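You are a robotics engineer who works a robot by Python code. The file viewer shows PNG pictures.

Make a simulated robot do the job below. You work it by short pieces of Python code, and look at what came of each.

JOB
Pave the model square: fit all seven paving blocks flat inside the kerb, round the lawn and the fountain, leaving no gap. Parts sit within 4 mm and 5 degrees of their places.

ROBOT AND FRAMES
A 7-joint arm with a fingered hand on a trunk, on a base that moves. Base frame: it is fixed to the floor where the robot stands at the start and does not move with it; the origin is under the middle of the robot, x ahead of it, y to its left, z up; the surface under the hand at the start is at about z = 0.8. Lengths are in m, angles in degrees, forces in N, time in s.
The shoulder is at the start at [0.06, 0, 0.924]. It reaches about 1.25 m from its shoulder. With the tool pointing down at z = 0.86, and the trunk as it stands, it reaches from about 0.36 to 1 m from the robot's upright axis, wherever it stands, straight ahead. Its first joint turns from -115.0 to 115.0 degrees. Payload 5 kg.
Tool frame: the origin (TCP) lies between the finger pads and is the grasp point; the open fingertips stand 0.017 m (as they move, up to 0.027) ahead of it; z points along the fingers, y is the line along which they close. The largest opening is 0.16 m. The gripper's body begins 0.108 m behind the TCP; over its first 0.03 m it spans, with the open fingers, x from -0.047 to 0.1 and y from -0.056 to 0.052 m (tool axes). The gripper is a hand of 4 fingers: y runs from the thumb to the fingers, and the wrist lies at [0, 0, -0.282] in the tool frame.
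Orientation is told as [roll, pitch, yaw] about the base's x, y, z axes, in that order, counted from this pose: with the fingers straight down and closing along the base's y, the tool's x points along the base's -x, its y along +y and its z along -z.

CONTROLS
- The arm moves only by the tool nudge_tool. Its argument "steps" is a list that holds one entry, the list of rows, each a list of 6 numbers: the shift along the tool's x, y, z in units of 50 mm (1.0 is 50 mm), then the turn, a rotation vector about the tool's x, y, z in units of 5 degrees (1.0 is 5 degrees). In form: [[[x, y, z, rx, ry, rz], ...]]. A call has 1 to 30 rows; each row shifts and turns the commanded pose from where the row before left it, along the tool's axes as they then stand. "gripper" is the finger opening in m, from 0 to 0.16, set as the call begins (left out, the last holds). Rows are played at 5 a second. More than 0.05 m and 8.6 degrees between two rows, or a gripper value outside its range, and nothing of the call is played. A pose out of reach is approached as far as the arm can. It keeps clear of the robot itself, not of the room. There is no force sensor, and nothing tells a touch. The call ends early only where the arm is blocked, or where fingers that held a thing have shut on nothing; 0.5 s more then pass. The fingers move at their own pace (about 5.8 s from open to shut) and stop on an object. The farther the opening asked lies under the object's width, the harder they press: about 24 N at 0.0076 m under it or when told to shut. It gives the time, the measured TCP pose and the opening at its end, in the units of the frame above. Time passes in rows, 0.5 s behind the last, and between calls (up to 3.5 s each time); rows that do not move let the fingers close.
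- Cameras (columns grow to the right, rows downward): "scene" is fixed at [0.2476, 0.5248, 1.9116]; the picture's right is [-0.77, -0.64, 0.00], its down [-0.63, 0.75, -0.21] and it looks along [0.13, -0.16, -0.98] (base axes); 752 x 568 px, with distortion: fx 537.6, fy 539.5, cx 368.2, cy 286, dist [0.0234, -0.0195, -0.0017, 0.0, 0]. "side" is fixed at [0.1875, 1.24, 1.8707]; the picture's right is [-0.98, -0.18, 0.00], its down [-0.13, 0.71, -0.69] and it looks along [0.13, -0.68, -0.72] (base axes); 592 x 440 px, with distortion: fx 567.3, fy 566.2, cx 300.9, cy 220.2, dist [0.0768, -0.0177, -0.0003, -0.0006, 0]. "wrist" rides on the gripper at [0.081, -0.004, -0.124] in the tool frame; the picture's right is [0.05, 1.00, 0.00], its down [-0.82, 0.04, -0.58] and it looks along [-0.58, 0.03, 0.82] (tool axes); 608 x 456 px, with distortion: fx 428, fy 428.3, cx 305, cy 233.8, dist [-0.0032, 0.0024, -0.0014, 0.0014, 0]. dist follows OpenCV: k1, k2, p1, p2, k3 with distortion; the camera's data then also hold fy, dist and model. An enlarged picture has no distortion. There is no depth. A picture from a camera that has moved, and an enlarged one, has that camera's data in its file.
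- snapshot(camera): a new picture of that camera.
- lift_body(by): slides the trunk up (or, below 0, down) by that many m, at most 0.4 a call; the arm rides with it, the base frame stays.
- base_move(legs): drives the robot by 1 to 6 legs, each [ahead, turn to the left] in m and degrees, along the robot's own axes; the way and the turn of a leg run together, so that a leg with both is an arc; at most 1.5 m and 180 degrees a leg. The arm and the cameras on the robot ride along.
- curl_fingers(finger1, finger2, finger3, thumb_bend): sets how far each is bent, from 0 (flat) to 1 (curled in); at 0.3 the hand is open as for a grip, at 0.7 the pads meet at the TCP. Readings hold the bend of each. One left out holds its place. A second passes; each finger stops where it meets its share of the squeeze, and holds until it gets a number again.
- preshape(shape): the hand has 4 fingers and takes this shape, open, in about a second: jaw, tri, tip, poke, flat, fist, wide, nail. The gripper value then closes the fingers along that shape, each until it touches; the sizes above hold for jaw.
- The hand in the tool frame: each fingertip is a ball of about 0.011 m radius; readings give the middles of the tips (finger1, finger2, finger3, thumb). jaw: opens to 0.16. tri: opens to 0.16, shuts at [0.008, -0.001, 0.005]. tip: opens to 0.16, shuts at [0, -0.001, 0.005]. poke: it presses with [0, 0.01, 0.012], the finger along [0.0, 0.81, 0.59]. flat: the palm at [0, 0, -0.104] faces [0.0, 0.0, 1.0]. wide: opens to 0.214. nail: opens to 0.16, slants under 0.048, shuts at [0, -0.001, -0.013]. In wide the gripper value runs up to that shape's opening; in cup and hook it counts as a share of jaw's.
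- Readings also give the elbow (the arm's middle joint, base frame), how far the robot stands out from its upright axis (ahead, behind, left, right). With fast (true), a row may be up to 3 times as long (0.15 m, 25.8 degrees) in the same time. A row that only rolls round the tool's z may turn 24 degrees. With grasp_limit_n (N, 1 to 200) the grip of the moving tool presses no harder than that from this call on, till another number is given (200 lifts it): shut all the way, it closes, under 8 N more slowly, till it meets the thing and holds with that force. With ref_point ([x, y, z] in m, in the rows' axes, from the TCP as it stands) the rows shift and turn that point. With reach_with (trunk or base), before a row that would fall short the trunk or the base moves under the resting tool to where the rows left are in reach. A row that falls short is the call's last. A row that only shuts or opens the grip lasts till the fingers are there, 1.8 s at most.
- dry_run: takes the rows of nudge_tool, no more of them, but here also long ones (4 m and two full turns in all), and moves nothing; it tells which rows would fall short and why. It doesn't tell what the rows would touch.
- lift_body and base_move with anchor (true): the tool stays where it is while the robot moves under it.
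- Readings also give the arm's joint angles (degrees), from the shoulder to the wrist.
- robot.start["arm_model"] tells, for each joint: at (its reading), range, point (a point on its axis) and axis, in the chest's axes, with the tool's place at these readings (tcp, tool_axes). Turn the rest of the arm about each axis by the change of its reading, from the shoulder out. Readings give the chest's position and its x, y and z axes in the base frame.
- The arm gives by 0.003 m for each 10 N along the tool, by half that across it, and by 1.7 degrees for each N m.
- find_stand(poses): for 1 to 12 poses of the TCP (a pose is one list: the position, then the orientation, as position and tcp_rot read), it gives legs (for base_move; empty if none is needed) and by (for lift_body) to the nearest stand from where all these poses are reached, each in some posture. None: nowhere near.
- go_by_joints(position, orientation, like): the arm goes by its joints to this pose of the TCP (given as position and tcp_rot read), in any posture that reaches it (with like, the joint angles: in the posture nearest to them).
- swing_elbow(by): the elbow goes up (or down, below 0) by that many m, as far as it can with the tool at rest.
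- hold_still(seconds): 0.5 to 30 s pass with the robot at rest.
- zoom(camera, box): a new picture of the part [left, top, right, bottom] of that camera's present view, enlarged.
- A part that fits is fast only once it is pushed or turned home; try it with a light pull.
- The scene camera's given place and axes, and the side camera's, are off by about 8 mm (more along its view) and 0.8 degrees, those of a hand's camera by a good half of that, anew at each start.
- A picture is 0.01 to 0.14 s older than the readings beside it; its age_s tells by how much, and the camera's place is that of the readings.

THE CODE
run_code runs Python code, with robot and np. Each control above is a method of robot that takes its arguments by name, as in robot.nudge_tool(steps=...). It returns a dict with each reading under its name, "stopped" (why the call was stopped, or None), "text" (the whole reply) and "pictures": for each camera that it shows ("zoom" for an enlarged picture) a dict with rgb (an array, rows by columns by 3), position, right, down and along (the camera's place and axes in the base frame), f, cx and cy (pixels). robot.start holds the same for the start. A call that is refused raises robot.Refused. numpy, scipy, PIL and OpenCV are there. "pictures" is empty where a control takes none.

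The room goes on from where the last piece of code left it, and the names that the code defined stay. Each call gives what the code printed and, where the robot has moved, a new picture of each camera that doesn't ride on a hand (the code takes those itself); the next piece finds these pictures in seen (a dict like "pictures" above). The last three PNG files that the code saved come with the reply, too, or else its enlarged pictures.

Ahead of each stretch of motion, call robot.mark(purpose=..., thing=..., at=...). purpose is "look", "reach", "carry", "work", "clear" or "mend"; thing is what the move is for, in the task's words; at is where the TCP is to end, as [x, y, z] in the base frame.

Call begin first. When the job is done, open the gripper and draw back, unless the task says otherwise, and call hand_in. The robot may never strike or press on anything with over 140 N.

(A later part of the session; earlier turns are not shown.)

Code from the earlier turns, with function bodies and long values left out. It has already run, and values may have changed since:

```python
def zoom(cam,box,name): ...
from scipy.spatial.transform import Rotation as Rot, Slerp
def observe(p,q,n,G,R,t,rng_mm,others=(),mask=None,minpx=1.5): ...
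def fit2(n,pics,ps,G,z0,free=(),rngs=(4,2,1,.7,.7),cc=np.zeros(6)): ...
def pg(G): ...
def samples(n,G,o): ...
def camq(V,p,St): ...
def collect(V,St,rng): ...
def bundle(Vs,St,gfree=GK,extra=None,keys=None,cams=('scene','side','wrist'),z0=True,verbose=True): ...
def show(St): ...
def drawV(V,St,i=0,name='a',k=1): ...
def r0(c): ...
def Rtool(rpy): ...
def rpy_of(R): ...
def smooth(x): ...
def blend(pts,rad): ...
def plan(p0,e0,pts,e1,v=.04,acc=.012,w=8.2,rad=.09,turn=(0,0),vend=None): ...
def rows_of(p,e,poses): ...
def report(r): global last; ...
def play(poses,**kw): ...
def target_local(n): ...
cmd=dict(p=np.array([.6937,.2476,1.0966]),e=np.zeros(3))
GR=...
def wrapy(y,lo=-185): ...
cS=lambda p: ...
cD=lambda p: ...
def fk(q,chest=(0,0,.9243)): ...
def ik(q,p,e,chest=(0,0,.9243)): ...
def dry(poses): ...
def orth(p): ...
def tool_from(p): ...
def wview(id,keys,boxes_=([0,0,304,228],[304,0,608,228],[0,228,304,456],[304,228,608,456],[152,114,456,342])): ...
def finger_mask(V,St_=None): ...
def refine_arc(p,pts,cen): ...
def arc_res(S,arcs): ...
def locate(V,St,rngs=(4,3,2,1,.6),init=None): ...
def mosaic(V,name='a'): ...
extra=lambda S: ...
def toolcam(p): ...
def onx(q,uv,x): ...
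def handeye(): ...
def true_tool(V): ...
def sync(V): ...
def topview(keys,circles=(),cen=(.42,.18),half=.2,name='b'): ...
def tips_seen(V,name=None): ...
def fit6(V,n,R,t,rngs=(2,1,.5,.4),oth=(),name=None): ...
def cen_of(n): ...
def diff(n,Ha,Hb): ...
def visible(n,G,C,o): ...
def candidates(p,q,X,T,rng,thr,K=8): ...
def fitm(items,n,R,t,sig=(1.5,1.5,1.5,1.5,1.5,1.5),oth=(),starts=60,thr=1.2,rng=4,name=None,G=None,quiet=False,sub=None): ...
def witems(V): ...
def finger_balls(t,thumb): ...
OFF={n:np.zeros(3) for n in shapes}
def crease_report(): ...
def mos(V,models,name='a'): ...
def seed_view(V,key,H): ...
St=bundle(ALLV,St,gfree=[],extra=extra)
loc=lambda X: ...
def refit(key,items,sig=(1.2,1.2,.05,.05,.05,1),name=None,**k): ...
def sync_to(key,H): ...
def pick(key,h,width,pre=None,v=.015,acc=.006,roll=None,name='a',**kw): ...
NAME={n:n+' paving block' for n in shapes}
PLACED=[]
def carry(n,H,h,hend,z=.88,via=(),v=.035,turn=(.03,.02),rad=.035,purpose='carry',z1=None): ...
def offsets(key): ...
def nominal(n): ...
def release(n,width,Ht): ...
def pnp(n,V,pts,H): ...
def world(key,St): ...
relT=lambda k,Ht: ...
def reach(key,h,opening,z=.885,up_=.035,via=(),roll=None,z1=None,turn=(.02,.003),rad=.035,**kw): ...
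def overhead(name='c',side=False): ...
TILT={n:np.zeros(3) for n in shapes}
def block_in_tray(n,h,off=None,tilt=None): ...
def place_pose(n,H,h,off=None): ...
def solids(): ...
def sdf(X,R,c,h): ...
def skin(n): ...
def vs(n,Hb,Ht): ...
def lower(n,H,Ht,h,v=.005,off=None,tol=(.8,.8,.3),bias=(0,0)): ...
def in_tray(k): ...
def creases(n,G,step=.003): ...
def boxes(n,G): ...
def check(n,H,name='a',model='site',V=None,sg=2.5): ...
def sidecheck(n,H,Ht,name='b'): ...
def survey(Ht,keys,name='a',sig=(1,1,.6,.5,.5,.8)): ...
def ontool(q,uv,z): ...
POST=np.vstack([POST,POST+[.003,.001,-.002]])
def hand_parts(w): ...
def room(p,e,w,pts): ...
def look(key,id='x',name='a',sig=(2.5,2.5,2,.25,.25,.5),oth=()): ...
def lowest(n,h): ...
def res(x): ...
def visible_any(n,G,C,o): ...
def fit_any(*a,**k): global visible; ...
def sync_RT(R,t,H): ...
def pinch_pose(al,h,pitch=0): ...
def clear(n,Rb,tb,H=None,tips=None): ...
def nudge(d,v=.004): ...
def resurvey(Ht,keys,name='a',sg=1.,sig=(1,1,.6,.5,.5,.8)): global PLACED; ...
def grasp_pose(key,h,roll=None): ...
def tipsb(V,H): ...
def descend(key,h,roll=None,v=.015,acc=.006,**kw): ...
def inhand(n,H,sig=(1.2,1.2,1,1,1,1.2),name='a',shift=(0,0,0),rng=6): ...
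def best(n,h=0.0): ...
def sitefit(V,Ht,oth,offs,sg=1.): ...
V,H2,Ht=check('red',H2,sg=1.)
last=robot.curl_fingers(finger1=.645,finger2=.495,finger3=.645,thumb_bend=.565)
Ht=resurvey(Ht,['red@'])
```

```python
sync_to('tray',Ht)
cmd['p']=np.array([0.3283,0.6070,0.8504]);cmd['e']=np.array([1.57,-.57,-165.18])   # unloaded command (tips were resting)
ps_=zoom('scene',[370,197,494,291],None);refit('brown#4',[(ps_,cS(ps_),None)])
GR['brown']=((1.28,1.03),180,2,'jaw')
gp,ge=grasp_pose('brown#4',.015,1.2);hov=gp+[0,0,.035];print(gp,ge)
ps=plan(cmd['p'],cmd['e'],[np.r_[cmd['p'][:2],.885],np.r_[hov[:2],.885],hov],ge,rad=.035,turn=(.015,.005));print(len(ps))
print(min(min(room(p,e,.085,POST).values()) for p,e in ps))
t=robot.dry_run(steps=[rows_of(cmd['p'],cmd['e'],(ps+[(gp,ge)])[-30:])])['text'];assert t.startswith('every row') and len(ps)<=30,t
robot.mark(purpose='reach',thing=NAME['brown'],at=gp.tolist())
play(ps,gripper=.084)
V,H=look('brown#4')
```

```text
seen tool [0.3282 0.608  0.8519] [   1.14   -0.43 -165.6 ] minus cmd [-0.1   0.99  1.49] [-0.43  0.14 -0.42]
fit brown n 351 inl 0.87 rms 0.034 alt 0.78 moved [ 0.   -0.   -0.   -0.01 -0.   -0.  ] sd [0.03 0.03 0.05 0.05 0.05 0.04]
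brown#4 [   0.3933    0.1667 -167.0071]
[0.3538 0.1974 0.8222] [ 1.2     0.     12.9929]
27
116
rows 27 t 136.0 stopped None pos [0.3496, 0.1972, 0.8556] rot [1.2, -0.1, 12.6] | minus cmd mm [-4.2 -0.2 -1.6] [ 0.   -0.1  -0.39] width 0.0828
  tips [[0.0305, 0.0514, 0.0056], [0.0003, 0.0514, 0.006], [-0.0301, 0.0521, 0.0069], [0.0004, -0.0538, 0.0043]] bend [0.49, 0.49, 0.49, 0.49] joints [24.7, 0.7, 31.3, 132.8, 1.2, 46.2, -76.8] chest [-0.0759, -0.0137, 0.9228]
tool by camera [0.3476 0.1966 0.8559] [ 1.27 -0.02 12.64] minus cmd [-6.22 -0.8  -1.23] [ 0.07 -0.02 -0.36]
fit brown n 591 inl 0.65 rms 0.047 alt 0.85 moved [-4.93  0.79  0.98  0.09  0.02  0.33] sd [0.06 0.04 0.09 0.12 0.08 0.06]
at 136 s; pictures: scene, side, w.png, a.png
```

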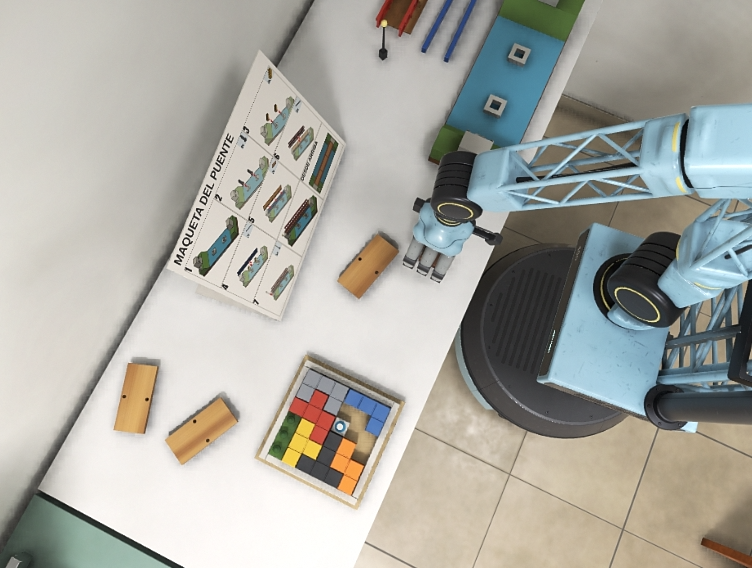

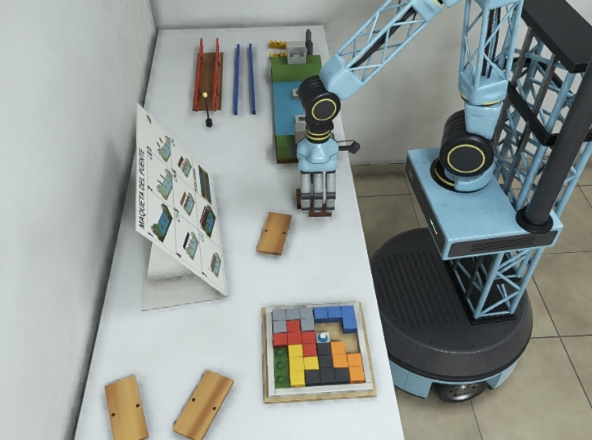

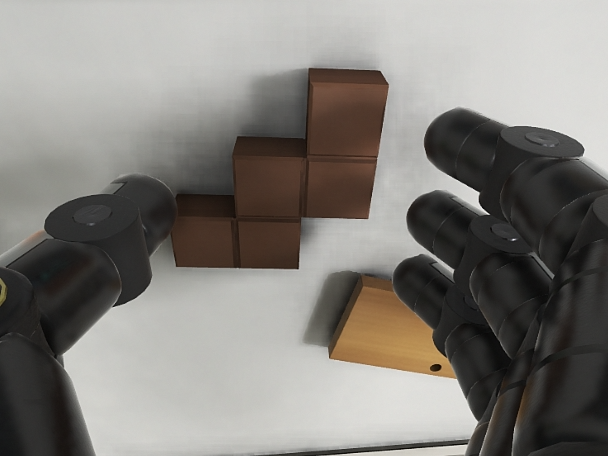

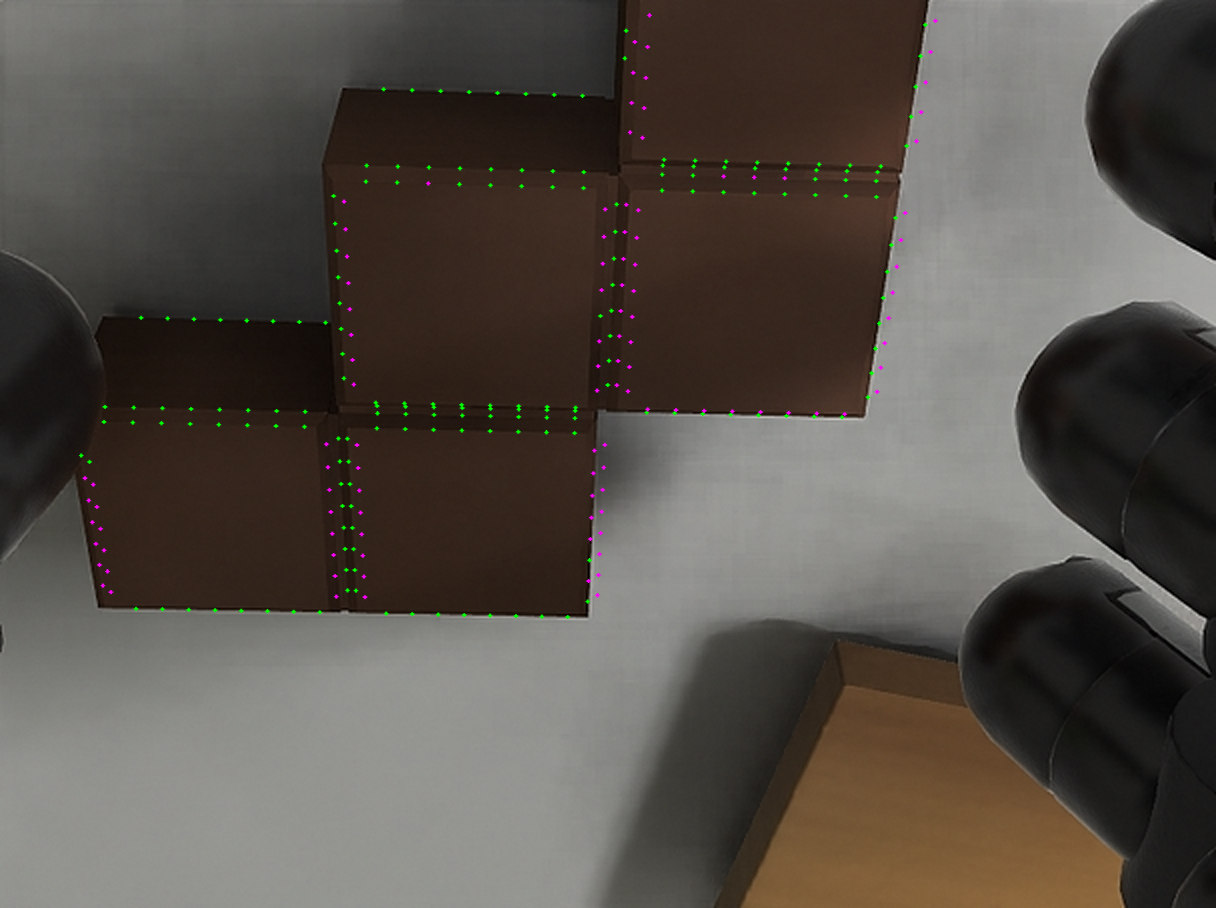

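```python
last=robot.curl_fingers(finger3=.645,thumb_bend=.555);report(last)
overhead('c',side=True)
V=wview('x',['brown#4'])
out=[]
for dy in(-1.5,-.7,0):
    Hc=fitm(witems(V),'brown',H[0],H[1]+[0,dy/1000,0],sig=(1.2,.8,1,.25,.25,.4),starts=250);out.append(((abs(fitm.last[1])<2*fitm.last[5]).mean(),Hc))
H=fitm(witems(V),'brown',*max(out,key=lambda x:x[0])[1],sig=(.5,.5,.5,.25,.25,.4),name='a');tipsb(V,H)
OFF['brown']=best('brown',.001)
```

```text
t 137.3 stopped None pos [0.3498, 0.197, 0.8554] rot [1.2, -0.1, 12.6] | minus cmd mm [-4.  -0.4 -1.8] [ 0.   -0.1  -0.39] width 0.0858
  tips [[0.0305, 0.0514, 0.0056], [0.0003, 0.0514, 0.006], [-0.0303, 0.0311, 0.007], [0.0, -0.0424, 0.0037]] bend [0.49, 0.49, 0.6, 0.55] joints [24.7, 0.7, 31.3, 132.8, 1.1, 46.2, -76.7] chest [-0.0758, -0.0137, 0.9228]
fit tray n 4769 inl 0.59 rms 0.099 alt 0.88 moved [-0.04 -0.01  0.    0.01 -0.    0.01] sd [0.01 0.01 0.03 0.01 0.02 0.01]
fit black n 1624 inl 0.69 rms 0.082 alt 0.79 moved [ 0.64 -0.04  0.59  0.1   0.19 -0.47] sd [0.03 0.03 0.04 0.07 0.1  0.02]
    black@ [-0.15  0.23  0.27]
fit orange n 1357 inl 0.8 rms 0.077 alt 0.82 moved [ 0.1  -0.01  0.45  0.07  0.01 -0.11] sd [0.05 0.03 0.04 0.08 0.14 0.03]
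    orange@ [-1.01  0.17  0.42]
fit blue n 1017 inl 0.83 rms 0.08 alt 0.74 moved [ 0.01 -0.01  0.53 -0.18 -0.03  0.01] sd [0.05 0.04 0.05 0.1  0.13 0.03]
    blue@ [ 0.41 -0.71 -0.23]
fit grey n 1197 inl 0.76 rms 0.053 alt 0.75 moved [ 0.78  0.08  0.61 -0.22  0.07  0.38] sd [0.03 0.04 0.05 0.11 0.09 0.03]
    grey@ [-0.28 -0.33  0.37]
fit yellow n 1460 inl 0.77 rms 0.075 alt 0.78 moved [0.12 0.02 0.57 0.19 0.21 0.06] sd [0.03 0.05 0.04 0.14 0.08 0.03]
    yellow@ [-0.1  -0.81  0.04]
fit red n 1838 inl 0.7 rms 0.074 alt 0.83 moved [-0.27  0.07  0.61  0.25 -0.14 -0.08] sd [0.03 0.03 0.04 0.09 0.08 0.02]
    red@ [-0.77 -1.03 -0.2 ]
tool by camera [0.3479 0.1964 0.8558] [ 1.25 -0.03 12.58] minus cmd [-5.96 -1.02 -1.41] [ 0.05 -0.03 -0.41]
fit brown n 543 inl 0.85 rms 0.035 alt 0.71 moved [ 0.21 -0.92  0.38 -0.06 -0.1   0.05] sd [0.06 0.03 0.08 0.1  0.08 0.04]
fit brown n 543 inl 0.85 rms 0.035 alt 0.71 moved [ 0.21 -0.13  0.37 -0.07 -0.09  0.05] sd [0.06 0.03 0.08 0.1  0.08 0.04]
fit brown n 543 inl 0.85 rms 0.035 alt 0.72 moved [ 0.22  0.57  0.35 -0.07 -0.09  0.05] sd [0.06 0.03 0.08 0.1  0.08 0.04]
fit brown n 543 inl 0.85 rms 0.034 alt 0.71 moved [ 0.01 -0.    0.01 -0.01 -0.01  0.01] sd [0.06 0.03 0.08 0.1  0.08 0.04]
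  tips in block [[65.8, -91.9, 49.1], [35.6, -91.7, 48.7], [5.1, -71.3, 47.4], [35.9, 2.1, 49.1]]
brown [-0.5253 -0.0953 -0.23  ] 0.3904117222542688
  block gaps {'kerb R': 1.59, 'fountain': 0.39, 'black': 1.06, 'orange': 0.39, 'blue': 0.39, 'grey': 0.59, 'red': 2.59} tip gaps {}
at 137 s; pictures: scene, side, c.png, w.png, a.png
```

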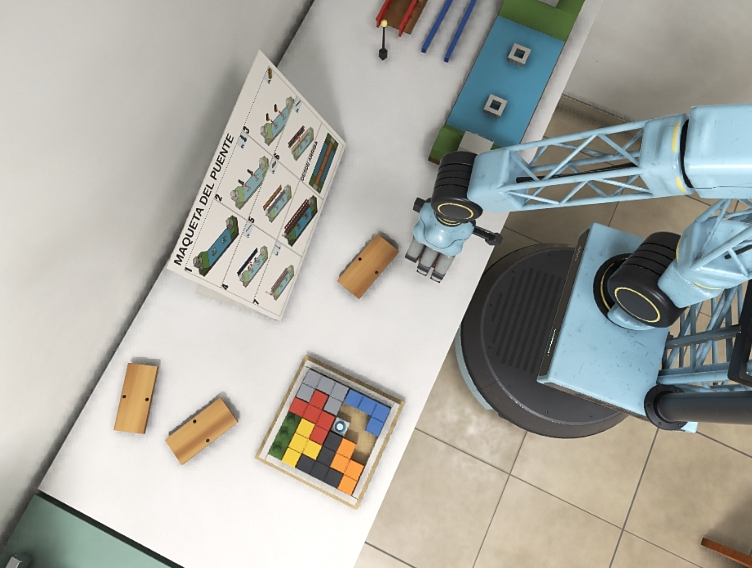

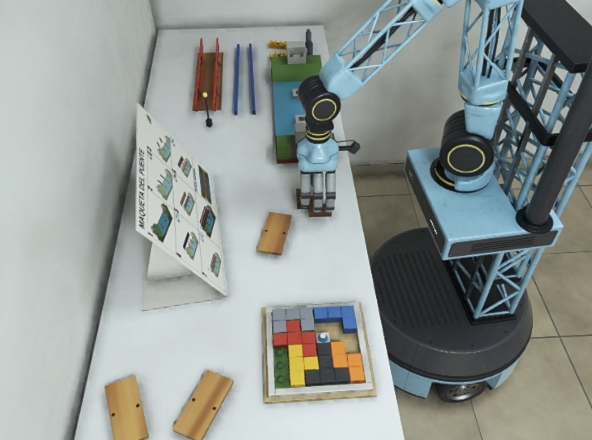

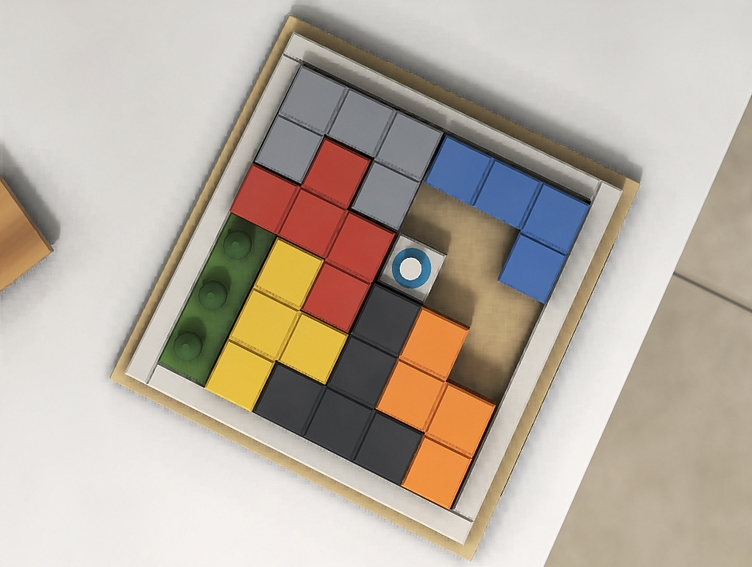

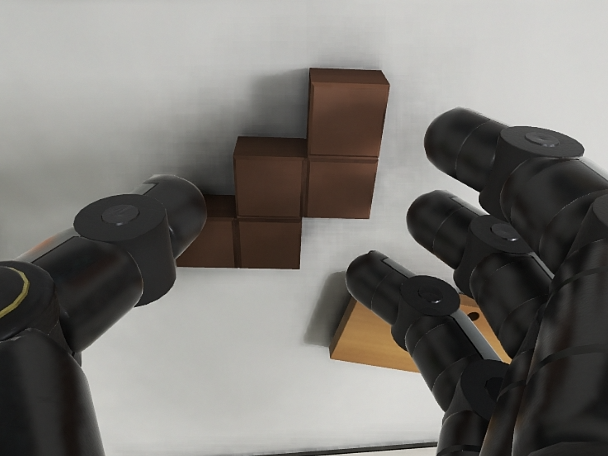

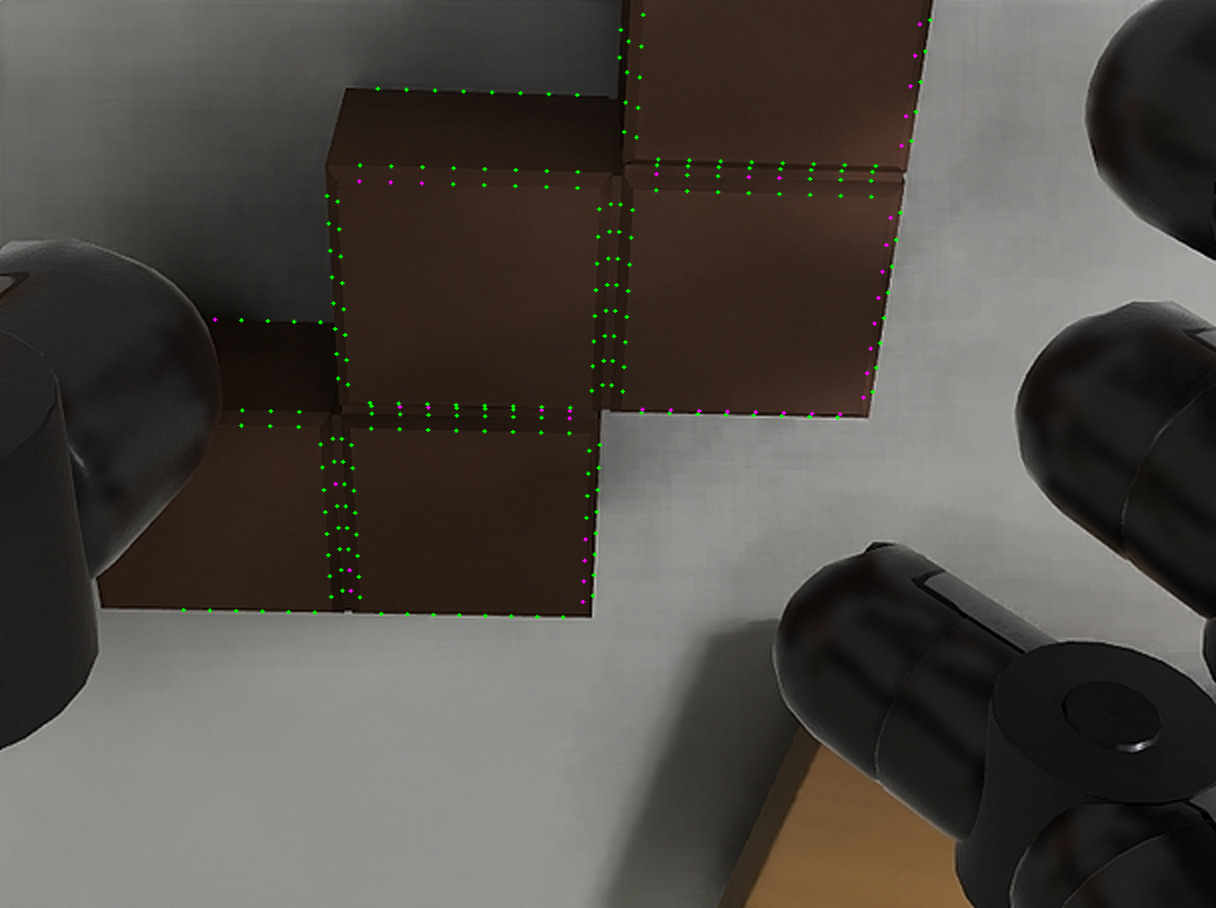

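```python
sync_to('brown#4',H)
gp,ge=grasp_pose('brown#4',.0153,1.2)
play(plan(cmd['p'],cmd['e'],[np.r_[gp[:2],cmd['p'][2]-.012],gp],ge,v=.012,acc=.005,turn=(0,.015),rad=.006))
n,Rb,tb=world('brown#4',St);V=wview('x',['brown#4']);Rt=Rtool(cmd['e']);Hn=(Rt.T@Rb,Rt.T@(tb-cmd['p']))
H0=fitm(witems(V),n,*Hn,sig=(1.2,1.2,1,.3,.3,.5),starts=600,name='a');diff(n,Hn,H0);tipsb(V,H0)
print('faces in tool y',[((H0[0]@np.array(q)/1000+H0[1])*1000).round(1).tolist() for q in([60,-74.5,15],[30,-74.5,15],[0,-44.5,15],[30,-15.5,15])])
```

```text
seen tool [0.3489 0.1977 0.8558] [ 1.21 -0.09 12.61] minus cmd [-4.97  0.33 -1.36] [ 0.01 -0.09 -0.38]
rows 6 t 138.8 stopped None pos [0.3539, 0.1975, 0.8228] rot [1.2, 0.0, 13.1] | minus cmd mm [0.1 0.1 0.3] [0.   0.   0.11] width 0.0858
  tips [[0.0305, 0.0514, 0.0056], [0.0003, 0.0514, 0.006], [-0.0299, 0.0231, 0.0053], [0.0, -0.0424, 0.0037]] bend [0.49, 0.49, 0.64, 0.55] joints [23.9, 4.6, 31.1, 134.2, -1.8, 41.6, -74.6] chest [-0.0759, -0.0138, 0.9228]
tool by camera [0.3536 0.1959 0.8229] [ 1.29 -0.09 13.22] minus cmd [-0.22 -1.54  0.48] [ 0.09 -0.09  0.22]
fit brown n 519 inl 0.93 rms 0.03 alt 0.62 moved [ 0.09 -0.21 -0.88  0.01  0.01 -0.13] sd [0.05 0.03 0.06 0.08 0.07 0.03]
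  shift in tool frame mm [0.09 0.19 0.88] turn [ 0.01 -0.01  0.13]
  tips in block [[61.4, -90.0, 16.7], [31.2, -90.1, 16.3], [1.0, -61.8, 16.4], [30.7, 3.7, 16.6]]
faces in tool y [[28.4, 35.9, 7.8], [-1.6, 35.8, 7.7], [-31.5, 5.7, 7.1], [-1.5, -23.2, 6.5]]
at 139 s; pictures: scene, side, w.png, a.png
```

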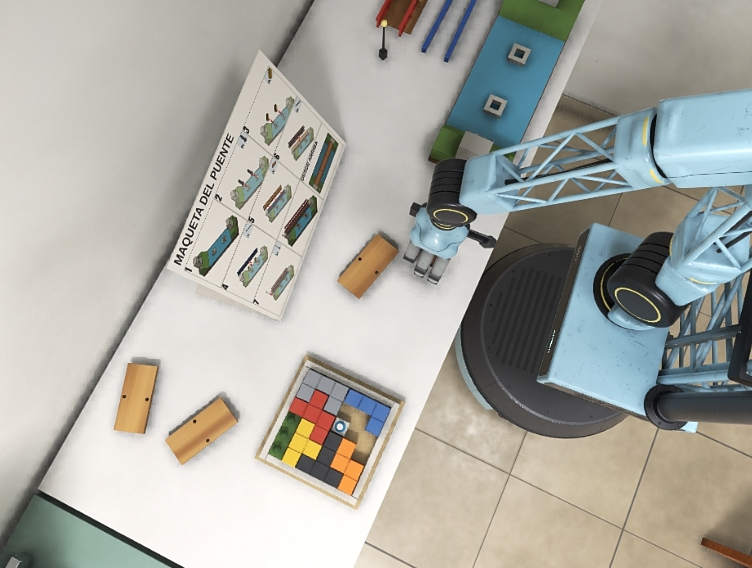

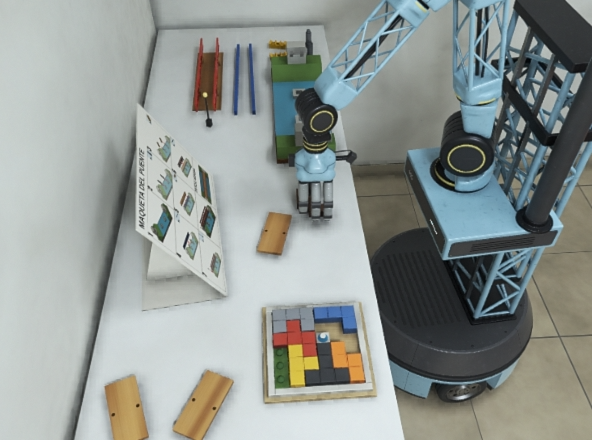

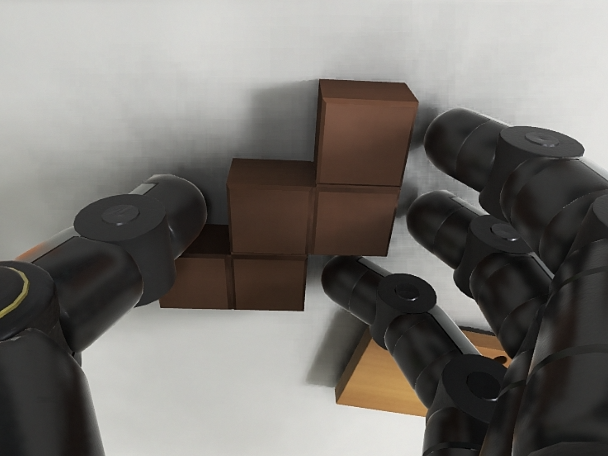

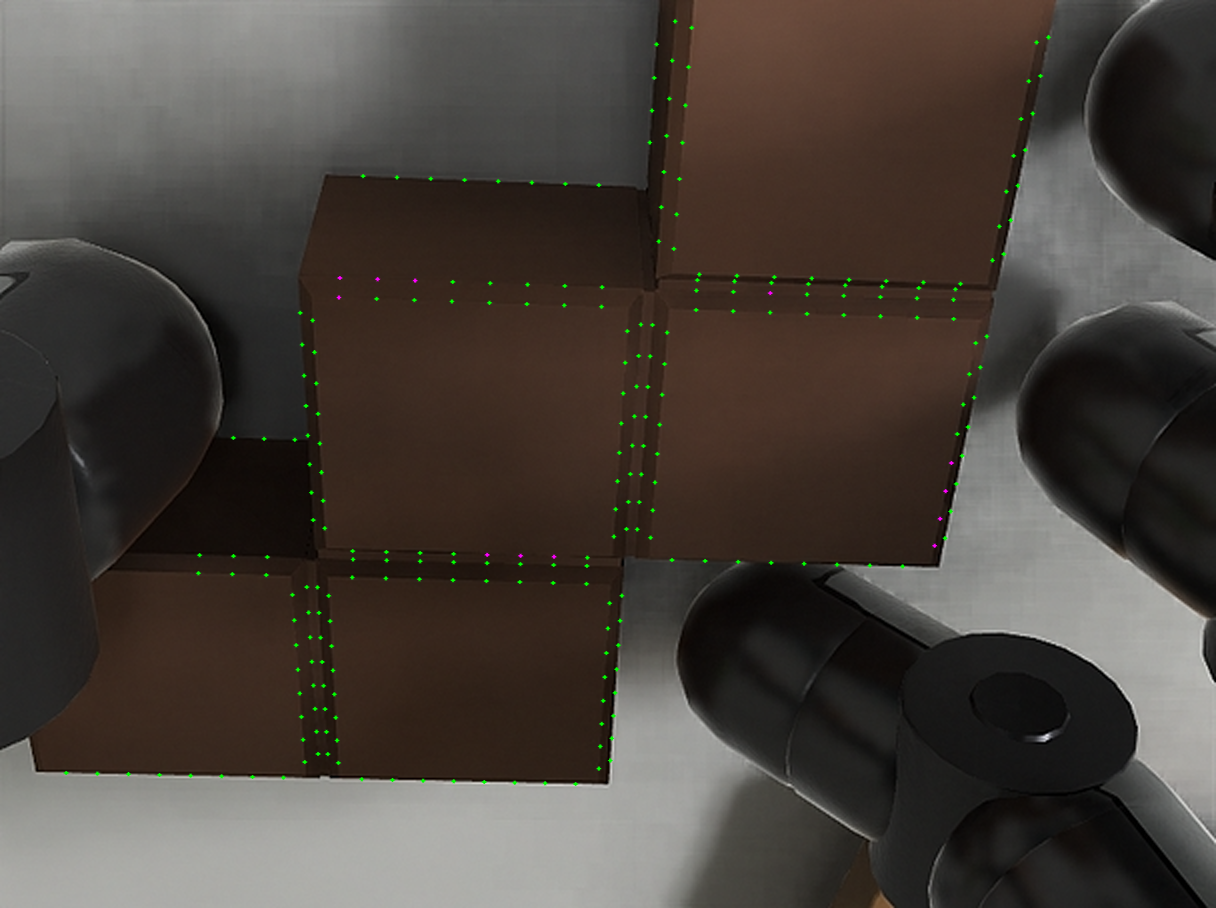

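```python
last=robot.curl_fingers(finger1=.537,finger2=.537,finger3=.688,thumb_bend=.607);report(last)
H1=inhand('brown',H0,sig=(1,1.5,1,1,1,1));tips=np.array(last['fingertips'])
```

```text
t 140.0 stopped None pos [0.3541, 0.1977, 0.8228] rot [1.2, 0.0, 13.1] | minus cmd mm [0.3 0.3 0.3] [0.   0.   0.11] width 0.0687
  tips [[0.0302, 0.0452, 0.007], [0.0008, 0.0454, 0.0071], [-0.0304, 0.0149, 0.007], [-0.0005, -0.033, 0.0051]] bend [0.53, 0.53, 0.68, 0.6] joints [23.9, 4.6, 31.1, 134.2, -1.8, 41.5, -74.6] chest [-0.0758, -0.0138, 0.9228]
tool by camera [0.3537 0.1961 0.8231] [ 1.32 -0.11 13.2 ] minus cmd [-0.08 -1.3   0.61] [ 0.12 -0.11  0.2 ]
fit brown n 460 inl 0.92 rms 0.032 alt 0.63 moved [-0.17  0.32  0.32  0.03 -0.07  0.21] sd [0.06 0.03 0.07 0.09 0.08 0.03]
  shift in tool frame mm [-0.16 -0.31 -0.33] turn [ 0.03  0.07 -0.21]
  tips in block [[61.1, -84.3, 14.8], [31.7, -84.4, 14.7], [0.6, -53.9, 14.2], [30.5, -6.0, 15.1]]
at 140 s; pictures: scene, side, w.png, a.png
```

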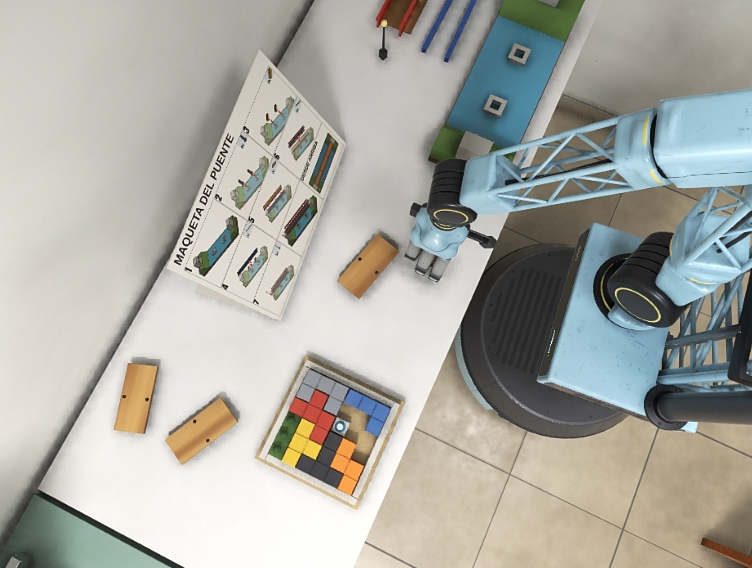

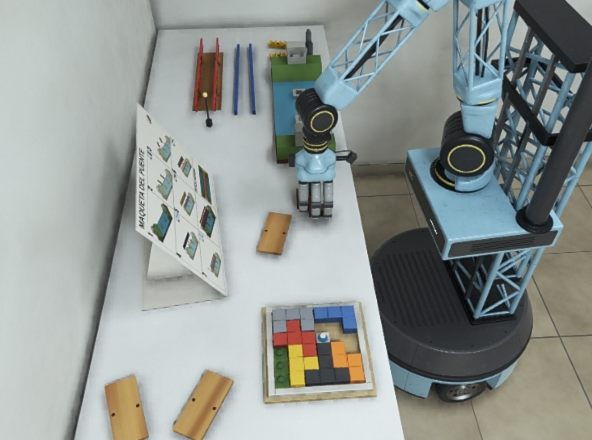

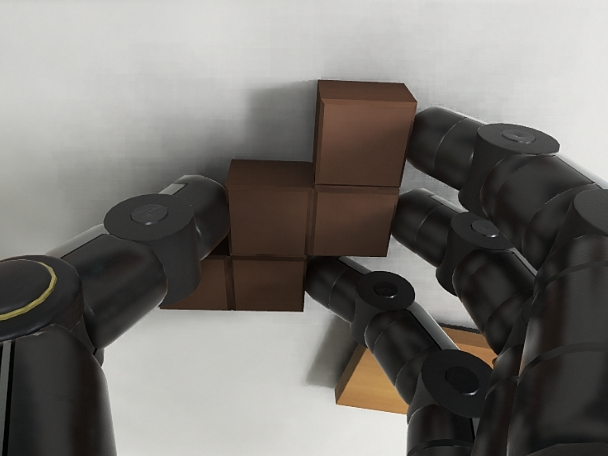

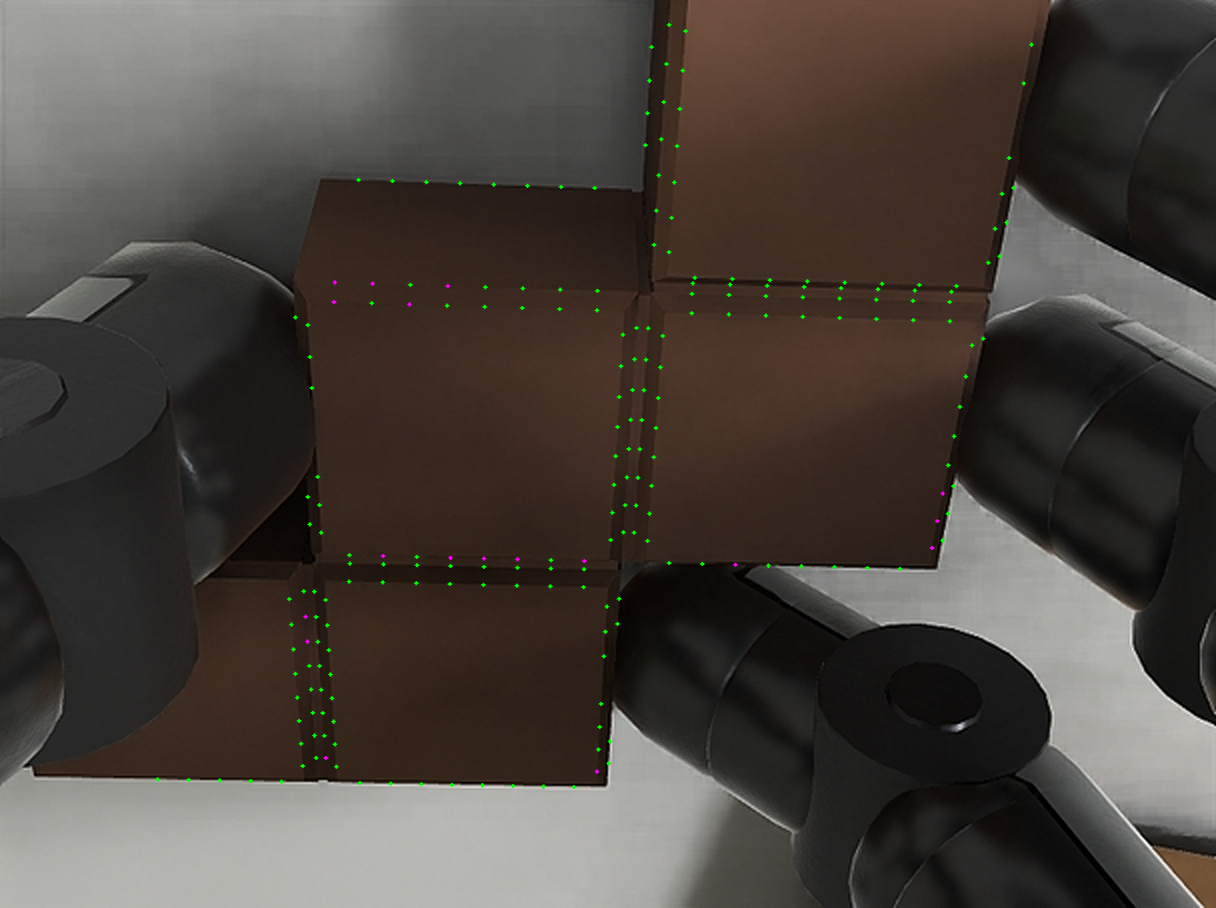

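```python
TILT['brown']=np.zeros(3)
pp,pe=place_pose('brown',H1,.031);print(pp,pe)
ps=plan(cmd['p'],cmd['e'],[np.r_[cmd['p'][:2],.872],np.r_[pp[:2],.885],pp],pe,v=.035,acc=.01,rad=.03,turn=(.02,.012));print(len(ps))
t=robot.dry_run(steps=[rows_of(cmd['p'],cmd['e'],ps[-30:])])['text'];assert t.startswith('every row'),t
robot.mark(purpose='carry',thing=NAME['brown'],at=place_pose('brown',H1,.019)[0].tolist())
play(plan(cmd['p'],cmd['e'],[cmd['p']+[0,0,.018]],cmd['e'],v=.009,acc=.005))
Hb=H1;H1=inhand('brown',H1);tips=np.array(last['fingertips'])
sh=np.linalg.norm(H1[0]@cen_of('brown')+H1[1]-Hb[0]@cen_of('brown')-Hb[1]);an=np.degrees(Rot.from_matrix(H1[0]@Hb[0].T).magnitude())
assert (abs(fitm.last[1])<2*fitm.last[5]).mean()>.8 and sh<.0015 and an<1.5,(sh,an)
pp,pe=place_pose('brown',H1,.031)
ps=plan(cmd['p'],cmd['e'],[np.r_[cmd['p'][:2],.872],np.r_[pp[:2],.885],pp],pe,v=.035,acc=.01,rad=.03,turn=(.005,.012));print(len(ps))
t=robot.dry_run(steps=[rows_of(cmd['p'],cmd['e'],ps)])['text'];assert t.startswith('every row'),t
play(ps)
V,H2,Ht=check('brown',H1,sg=3.)
```

```text
[0.241  0.585  0.8632] [   1.2353   -0.0609 -165.5178]
27
rows 4 t 141.1 stopped None pos [0.3541, 0.197, 0.8411] rot [1.2, 0.0, 13.1] | minus cmd mm [ 0.3 -0.4  0.6] [0.   0.   0.11] width 0.0688
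  tips [[0.0307, 0.0453, 0.0061], [0.0008, 0.0454, 0.0071], [-0.0304, 0.0149, 0.007], [0.0009, -0.0328, 0.0034]] bend [0.53, 0.53, 0.67, 0.6] joints [24.3, 2.7, 30.9, 133.1, -0.3, 44.2, -76.3] chest [-0.0758, -0.0137, 0.9228]
tool by camera [0.3529 0.1952 0.8418] [ 1.28 -0.17 13.14] minus cmd [-0.92 -2.23  1.29] [ 0.08 -0.17  0.15]
fit brown n 450 inl 0.93 rms 0.031 alt 0.61 moved [ 0.37 -0.01 -0.26  0.32 -1.4   0.1 ] sd [0.06 0.03 0.07 0.09 0.08 0.03]
  shift in tool frame mm [0.37 0.   0.27] turn [ 0.33  1.4  -0.07]
  tips in block [[61.5, -84.3, 15.3], [31.6, -84.4, 15.1], [0.5, -53.8, 15.2], [32.0, -6.1, 16.7]]
27
rows 27 t 147.0 stopped None pos [0.2391, 0.5832, 0.8636] rot [1.5, -1.8, -165.1] | minus cmd mm [-2.  -1.9  0.3] [-0.06 -0.34  0.52] width 0.0688
  tips [[0.0307, 0.0453, 0.0061], [0.0008, 0.0454, 0.0071], [-0.0304, 0.0149, 0.007], [0.0009, -0.0328, 0.0034]] bend [0.53, 0.53, 0.67, 0.6] joints [-25.9, 24.9, 25.4, 100.5, -11.5, 59.4, 150.7] chest [-0.0758, -0.0124, 0.9234]
tool by camera [0.2406 0.584  0.8637] [   1.43   -1.66 -165.14] minus cmd [-0.56 -1.18  0.42] [-0.14 -0.21  0.48]
fit brown n 452 inl 0.94 rms 0.028 alt 0.62 moved [ 0.02 -0.01  0.01  0.   -0.04 -0.  ] sd [0.06 0.03 0.07 0.09 0.08 0.03]
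  shift in tool frame mm [ 0.02  0.01 -0.01] turn [0.01 0.04 0.  ]
fit site n 758 inl 0.85 rms 0.067 alt 0.74 moved [ 0.74 -1.43  0.19 -0.04  0.03  0.03] sd [0.03 0.01 0.04 0.03 0.03 0.02]
brown vs place: mm [-1.25  1.33 30.87] turn [-0.05 -0.03  0.25]
  block gaps {} tip gaps {}
at 147 s; pictures: scene, side, w.png, a.png
```

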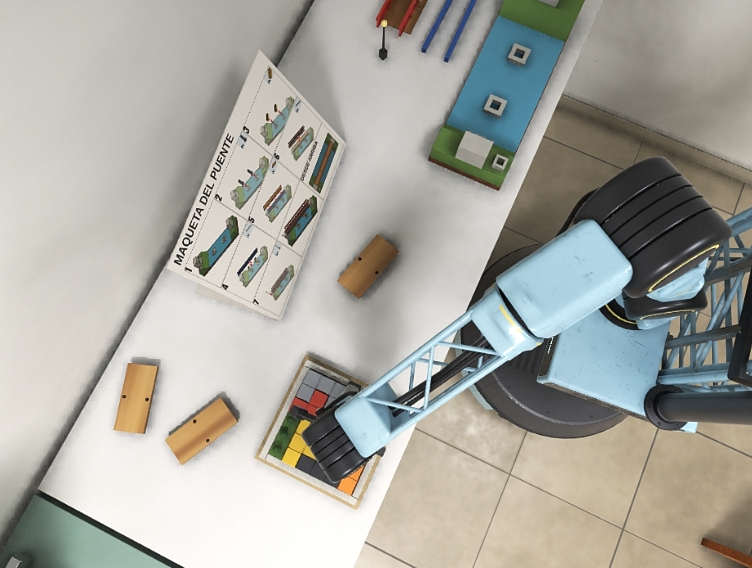

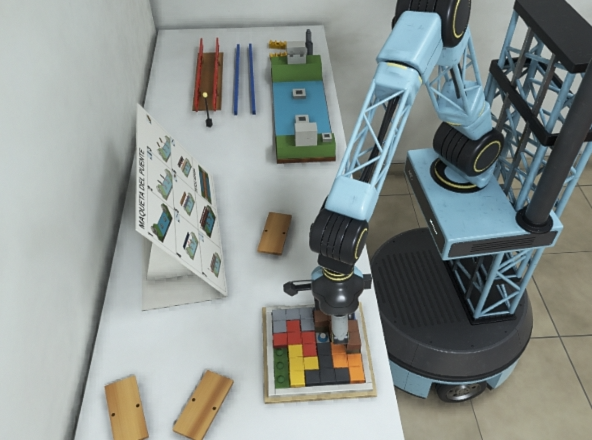

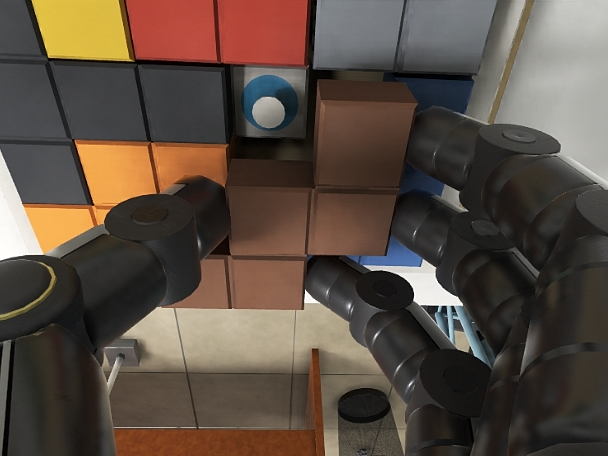

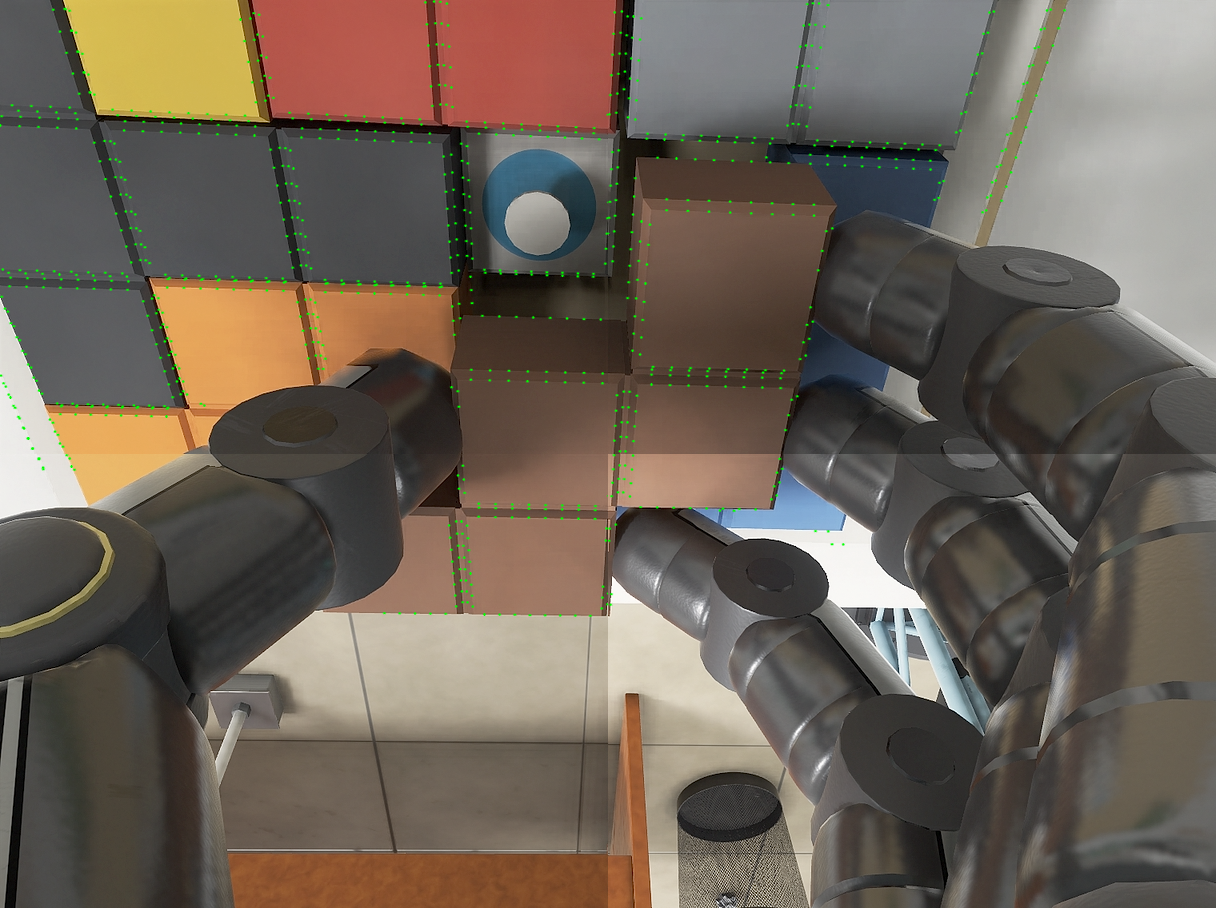

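```python
OFF['brown']=np.array([-.42,-.05,-.2])
lower('brown',H2,Ht,.024,v=.004)
V,H2,Ht=check('brown',H2,sg=1.3)
```

```text
seen tool [0.2422 0.584  0.8632] [   1.52   -1.53 -165.14] minus cmd [ 1.08 -1.13 -0.16] [-0.05 -0.07  0.48]
rows 4 t 147.9 stopped None pos [0.2397, 0.5846, 0.8582] rot [1.5, -1.7, -165.7] | minus cmd mm [-1.4 -0.5  1.9] [-0.02 -0.17 -0.11] width 0.0688
  tips [[0.0307, 0.0453, 0.0061], [0.0008, 0.0454, 0.0071], [-0.0304, 0.0149, 0.007], [0.0009, -0.0328, 0.0034]] bend [0.53, 0.53, 0.67, 0.6] joints [-26.2, 25.3, 25.1, 100.8, -11.7, 58.7, 151.4] chest [-0.0757, -0.0123, 0.9234]
tool by camera [0.2394 0.5859 0.8577] [   1.48   -1.63 -165.61] minus cmd [-1.62  0.87  1.4 ] [-0.04 -0.1  -0.03]
fit brown n 452 inl 0.93 rms 0.028 alt 0.62 moved [ 0.01  0.    0.    0.02 -0.01  0.  ] sd [0.06 0.03 0.07 0.09 0.08 0.03]
  shift in tool frame mm [ 0.01 -0.   -0.  ] turn [ 0.02  0.01 -0.  ]
fit site n 737 inl 0.87 rms 0.062 alt 0.73 moved [-0.13 -0.01 -1.32 -0.02  0.03  0.05] sd [0.03 0.01 0.04 0.02 0.03 0.02]
brown vs place: mm [-0.33 -0.1  25.35] turn [-0.04  0.01 -0.25]
  block gaps {'black': 4.79, 'orange': 4.35, 'blue': 4.32, 'grey': 4.62} tip gaps {}
at 148 s; pictures: scene, side, w.png, a.png
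```

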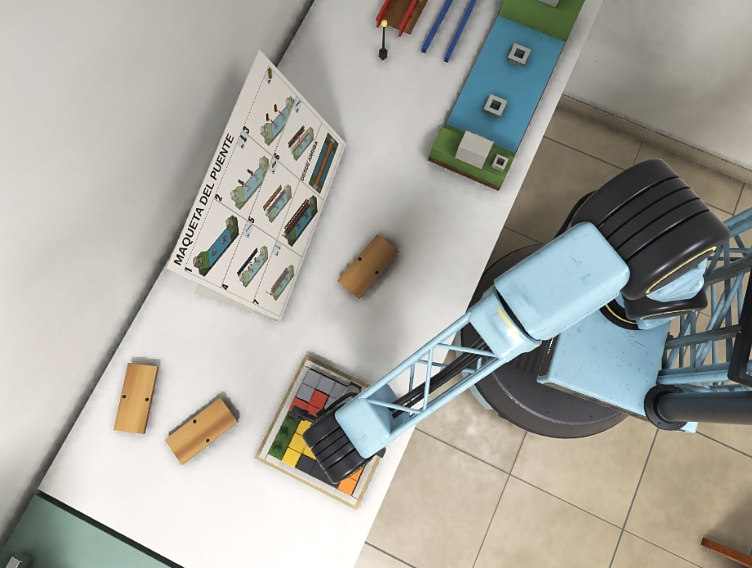

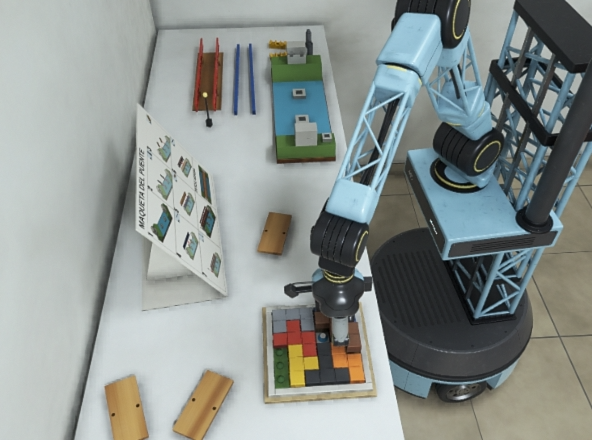

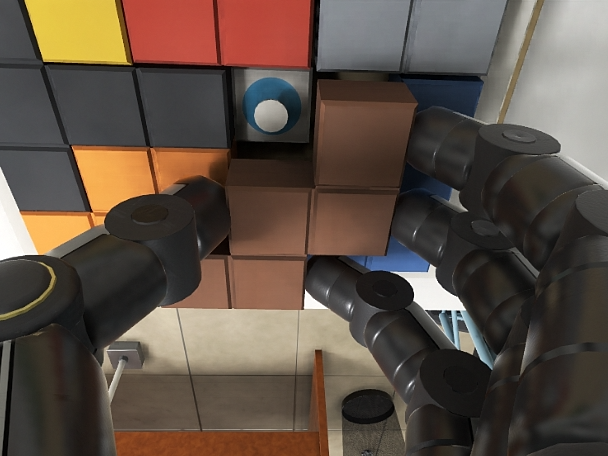

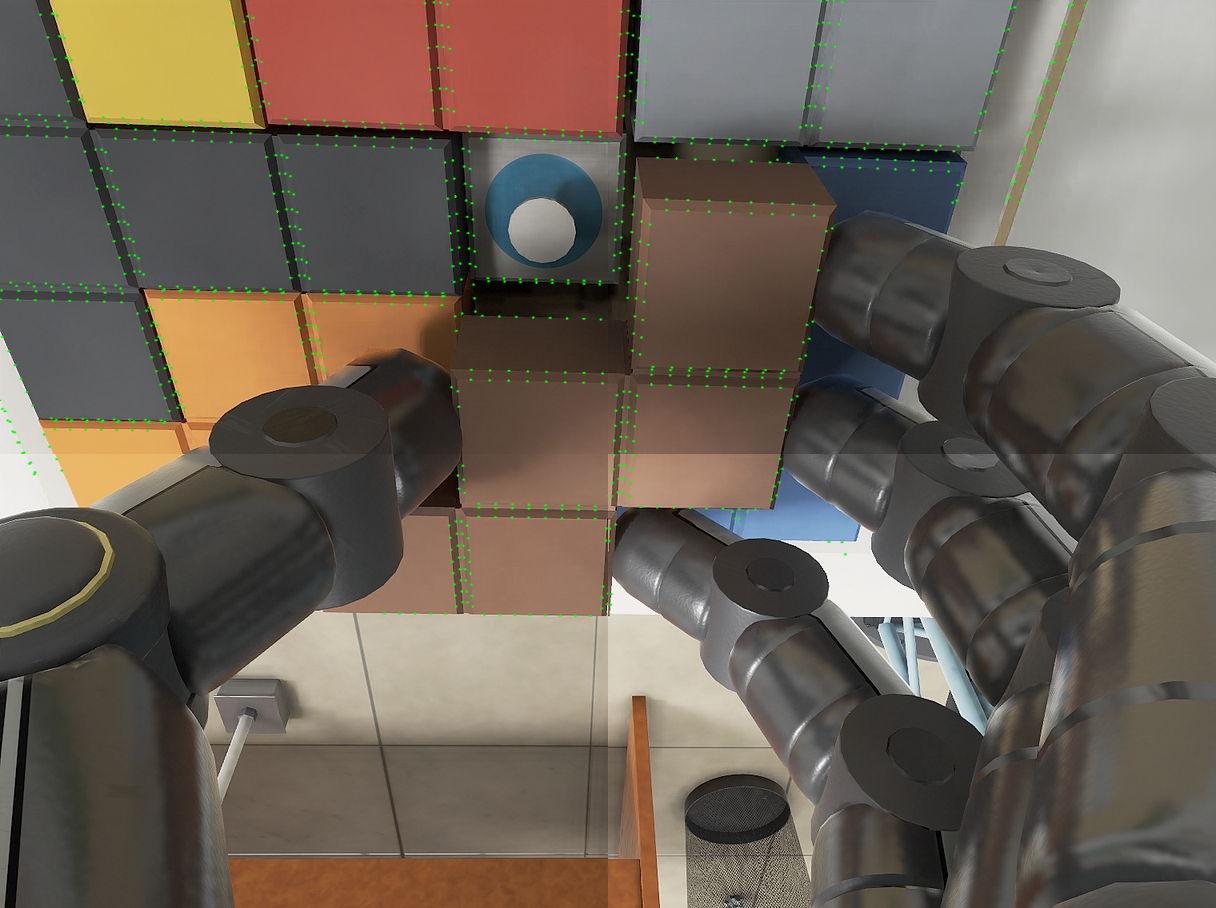

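```python
sync_to('tray',Ht);nudge([0,0,-5.6],v=.003)
V,H2,Ht=check('brown',H2,sg=1.)
```

```text
seen tool [0.2409 0.5851 0.8577] [   1.54   -1.5  -165.63] minus cmd [-0.12  0.02  1.35] [ 0.03  0.03 -0.05]
rows 3 t 148.8 stopped None pos [0.2399, 0.5868, 0.8514] rot [1.5, -1.7, -165.7] | minus cmd mm [-1.   1.7 -0.7] [-0.04 -0.2  -0.07] width 0.0688
  tips [[0.0307, 0.0453, 0.0061], [0.0008, 0.0454, 0.0071], [-0.0304, 0.0149, 0.007], [0.0009, -0.0328, 0.0034]] bend [0.53, 0.53, 0.67, 0.6] joints [-26.4, 25.7, 24.9, 101.0, -11.8, 58.2, 151.5] chest [-0.0757, -0.0123, 0.9234]
tool by camera [0.2385 0.587  0.8525] [   1.45   -1.65 -165.68] minus cmd [-2.48  1.9   0.46] [-0.09 -0.14 -0.05]
fit brown n 452 inl 0.93 rms 0.03 alt 0.65 moved [ 0.02  0.01  0.    0.03 -0.03  0.  ] sd [0.06 0.03 0.06 0.09 0.07 0.03]
  shift in tool frame mm [ 0.02 -0.01 -0.  ] turn [ 0.03  0.03 -0.  ]
fit site n 704 inl 0.88 rms 0.062 alt 0.71 moved [ 0.43  0.36 -0.33 -0.03  0.03 -0.04] sd [0.03 0.01 0.03 0.02 0.03 0.02]
brown vs place: mm [-0.81 -0.46 20.12] turn [-0.08  0.03 -0.23]
  block gaps {'black': 0.77, 'orange': 0.43, 'blue': 0.86, 'grey': 0.59, 'red': 2.13} tip gaps {'orange': 3.0, 'blue': 3.4}
at 149 s; pictures: scene, side, w.png, a.png
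```

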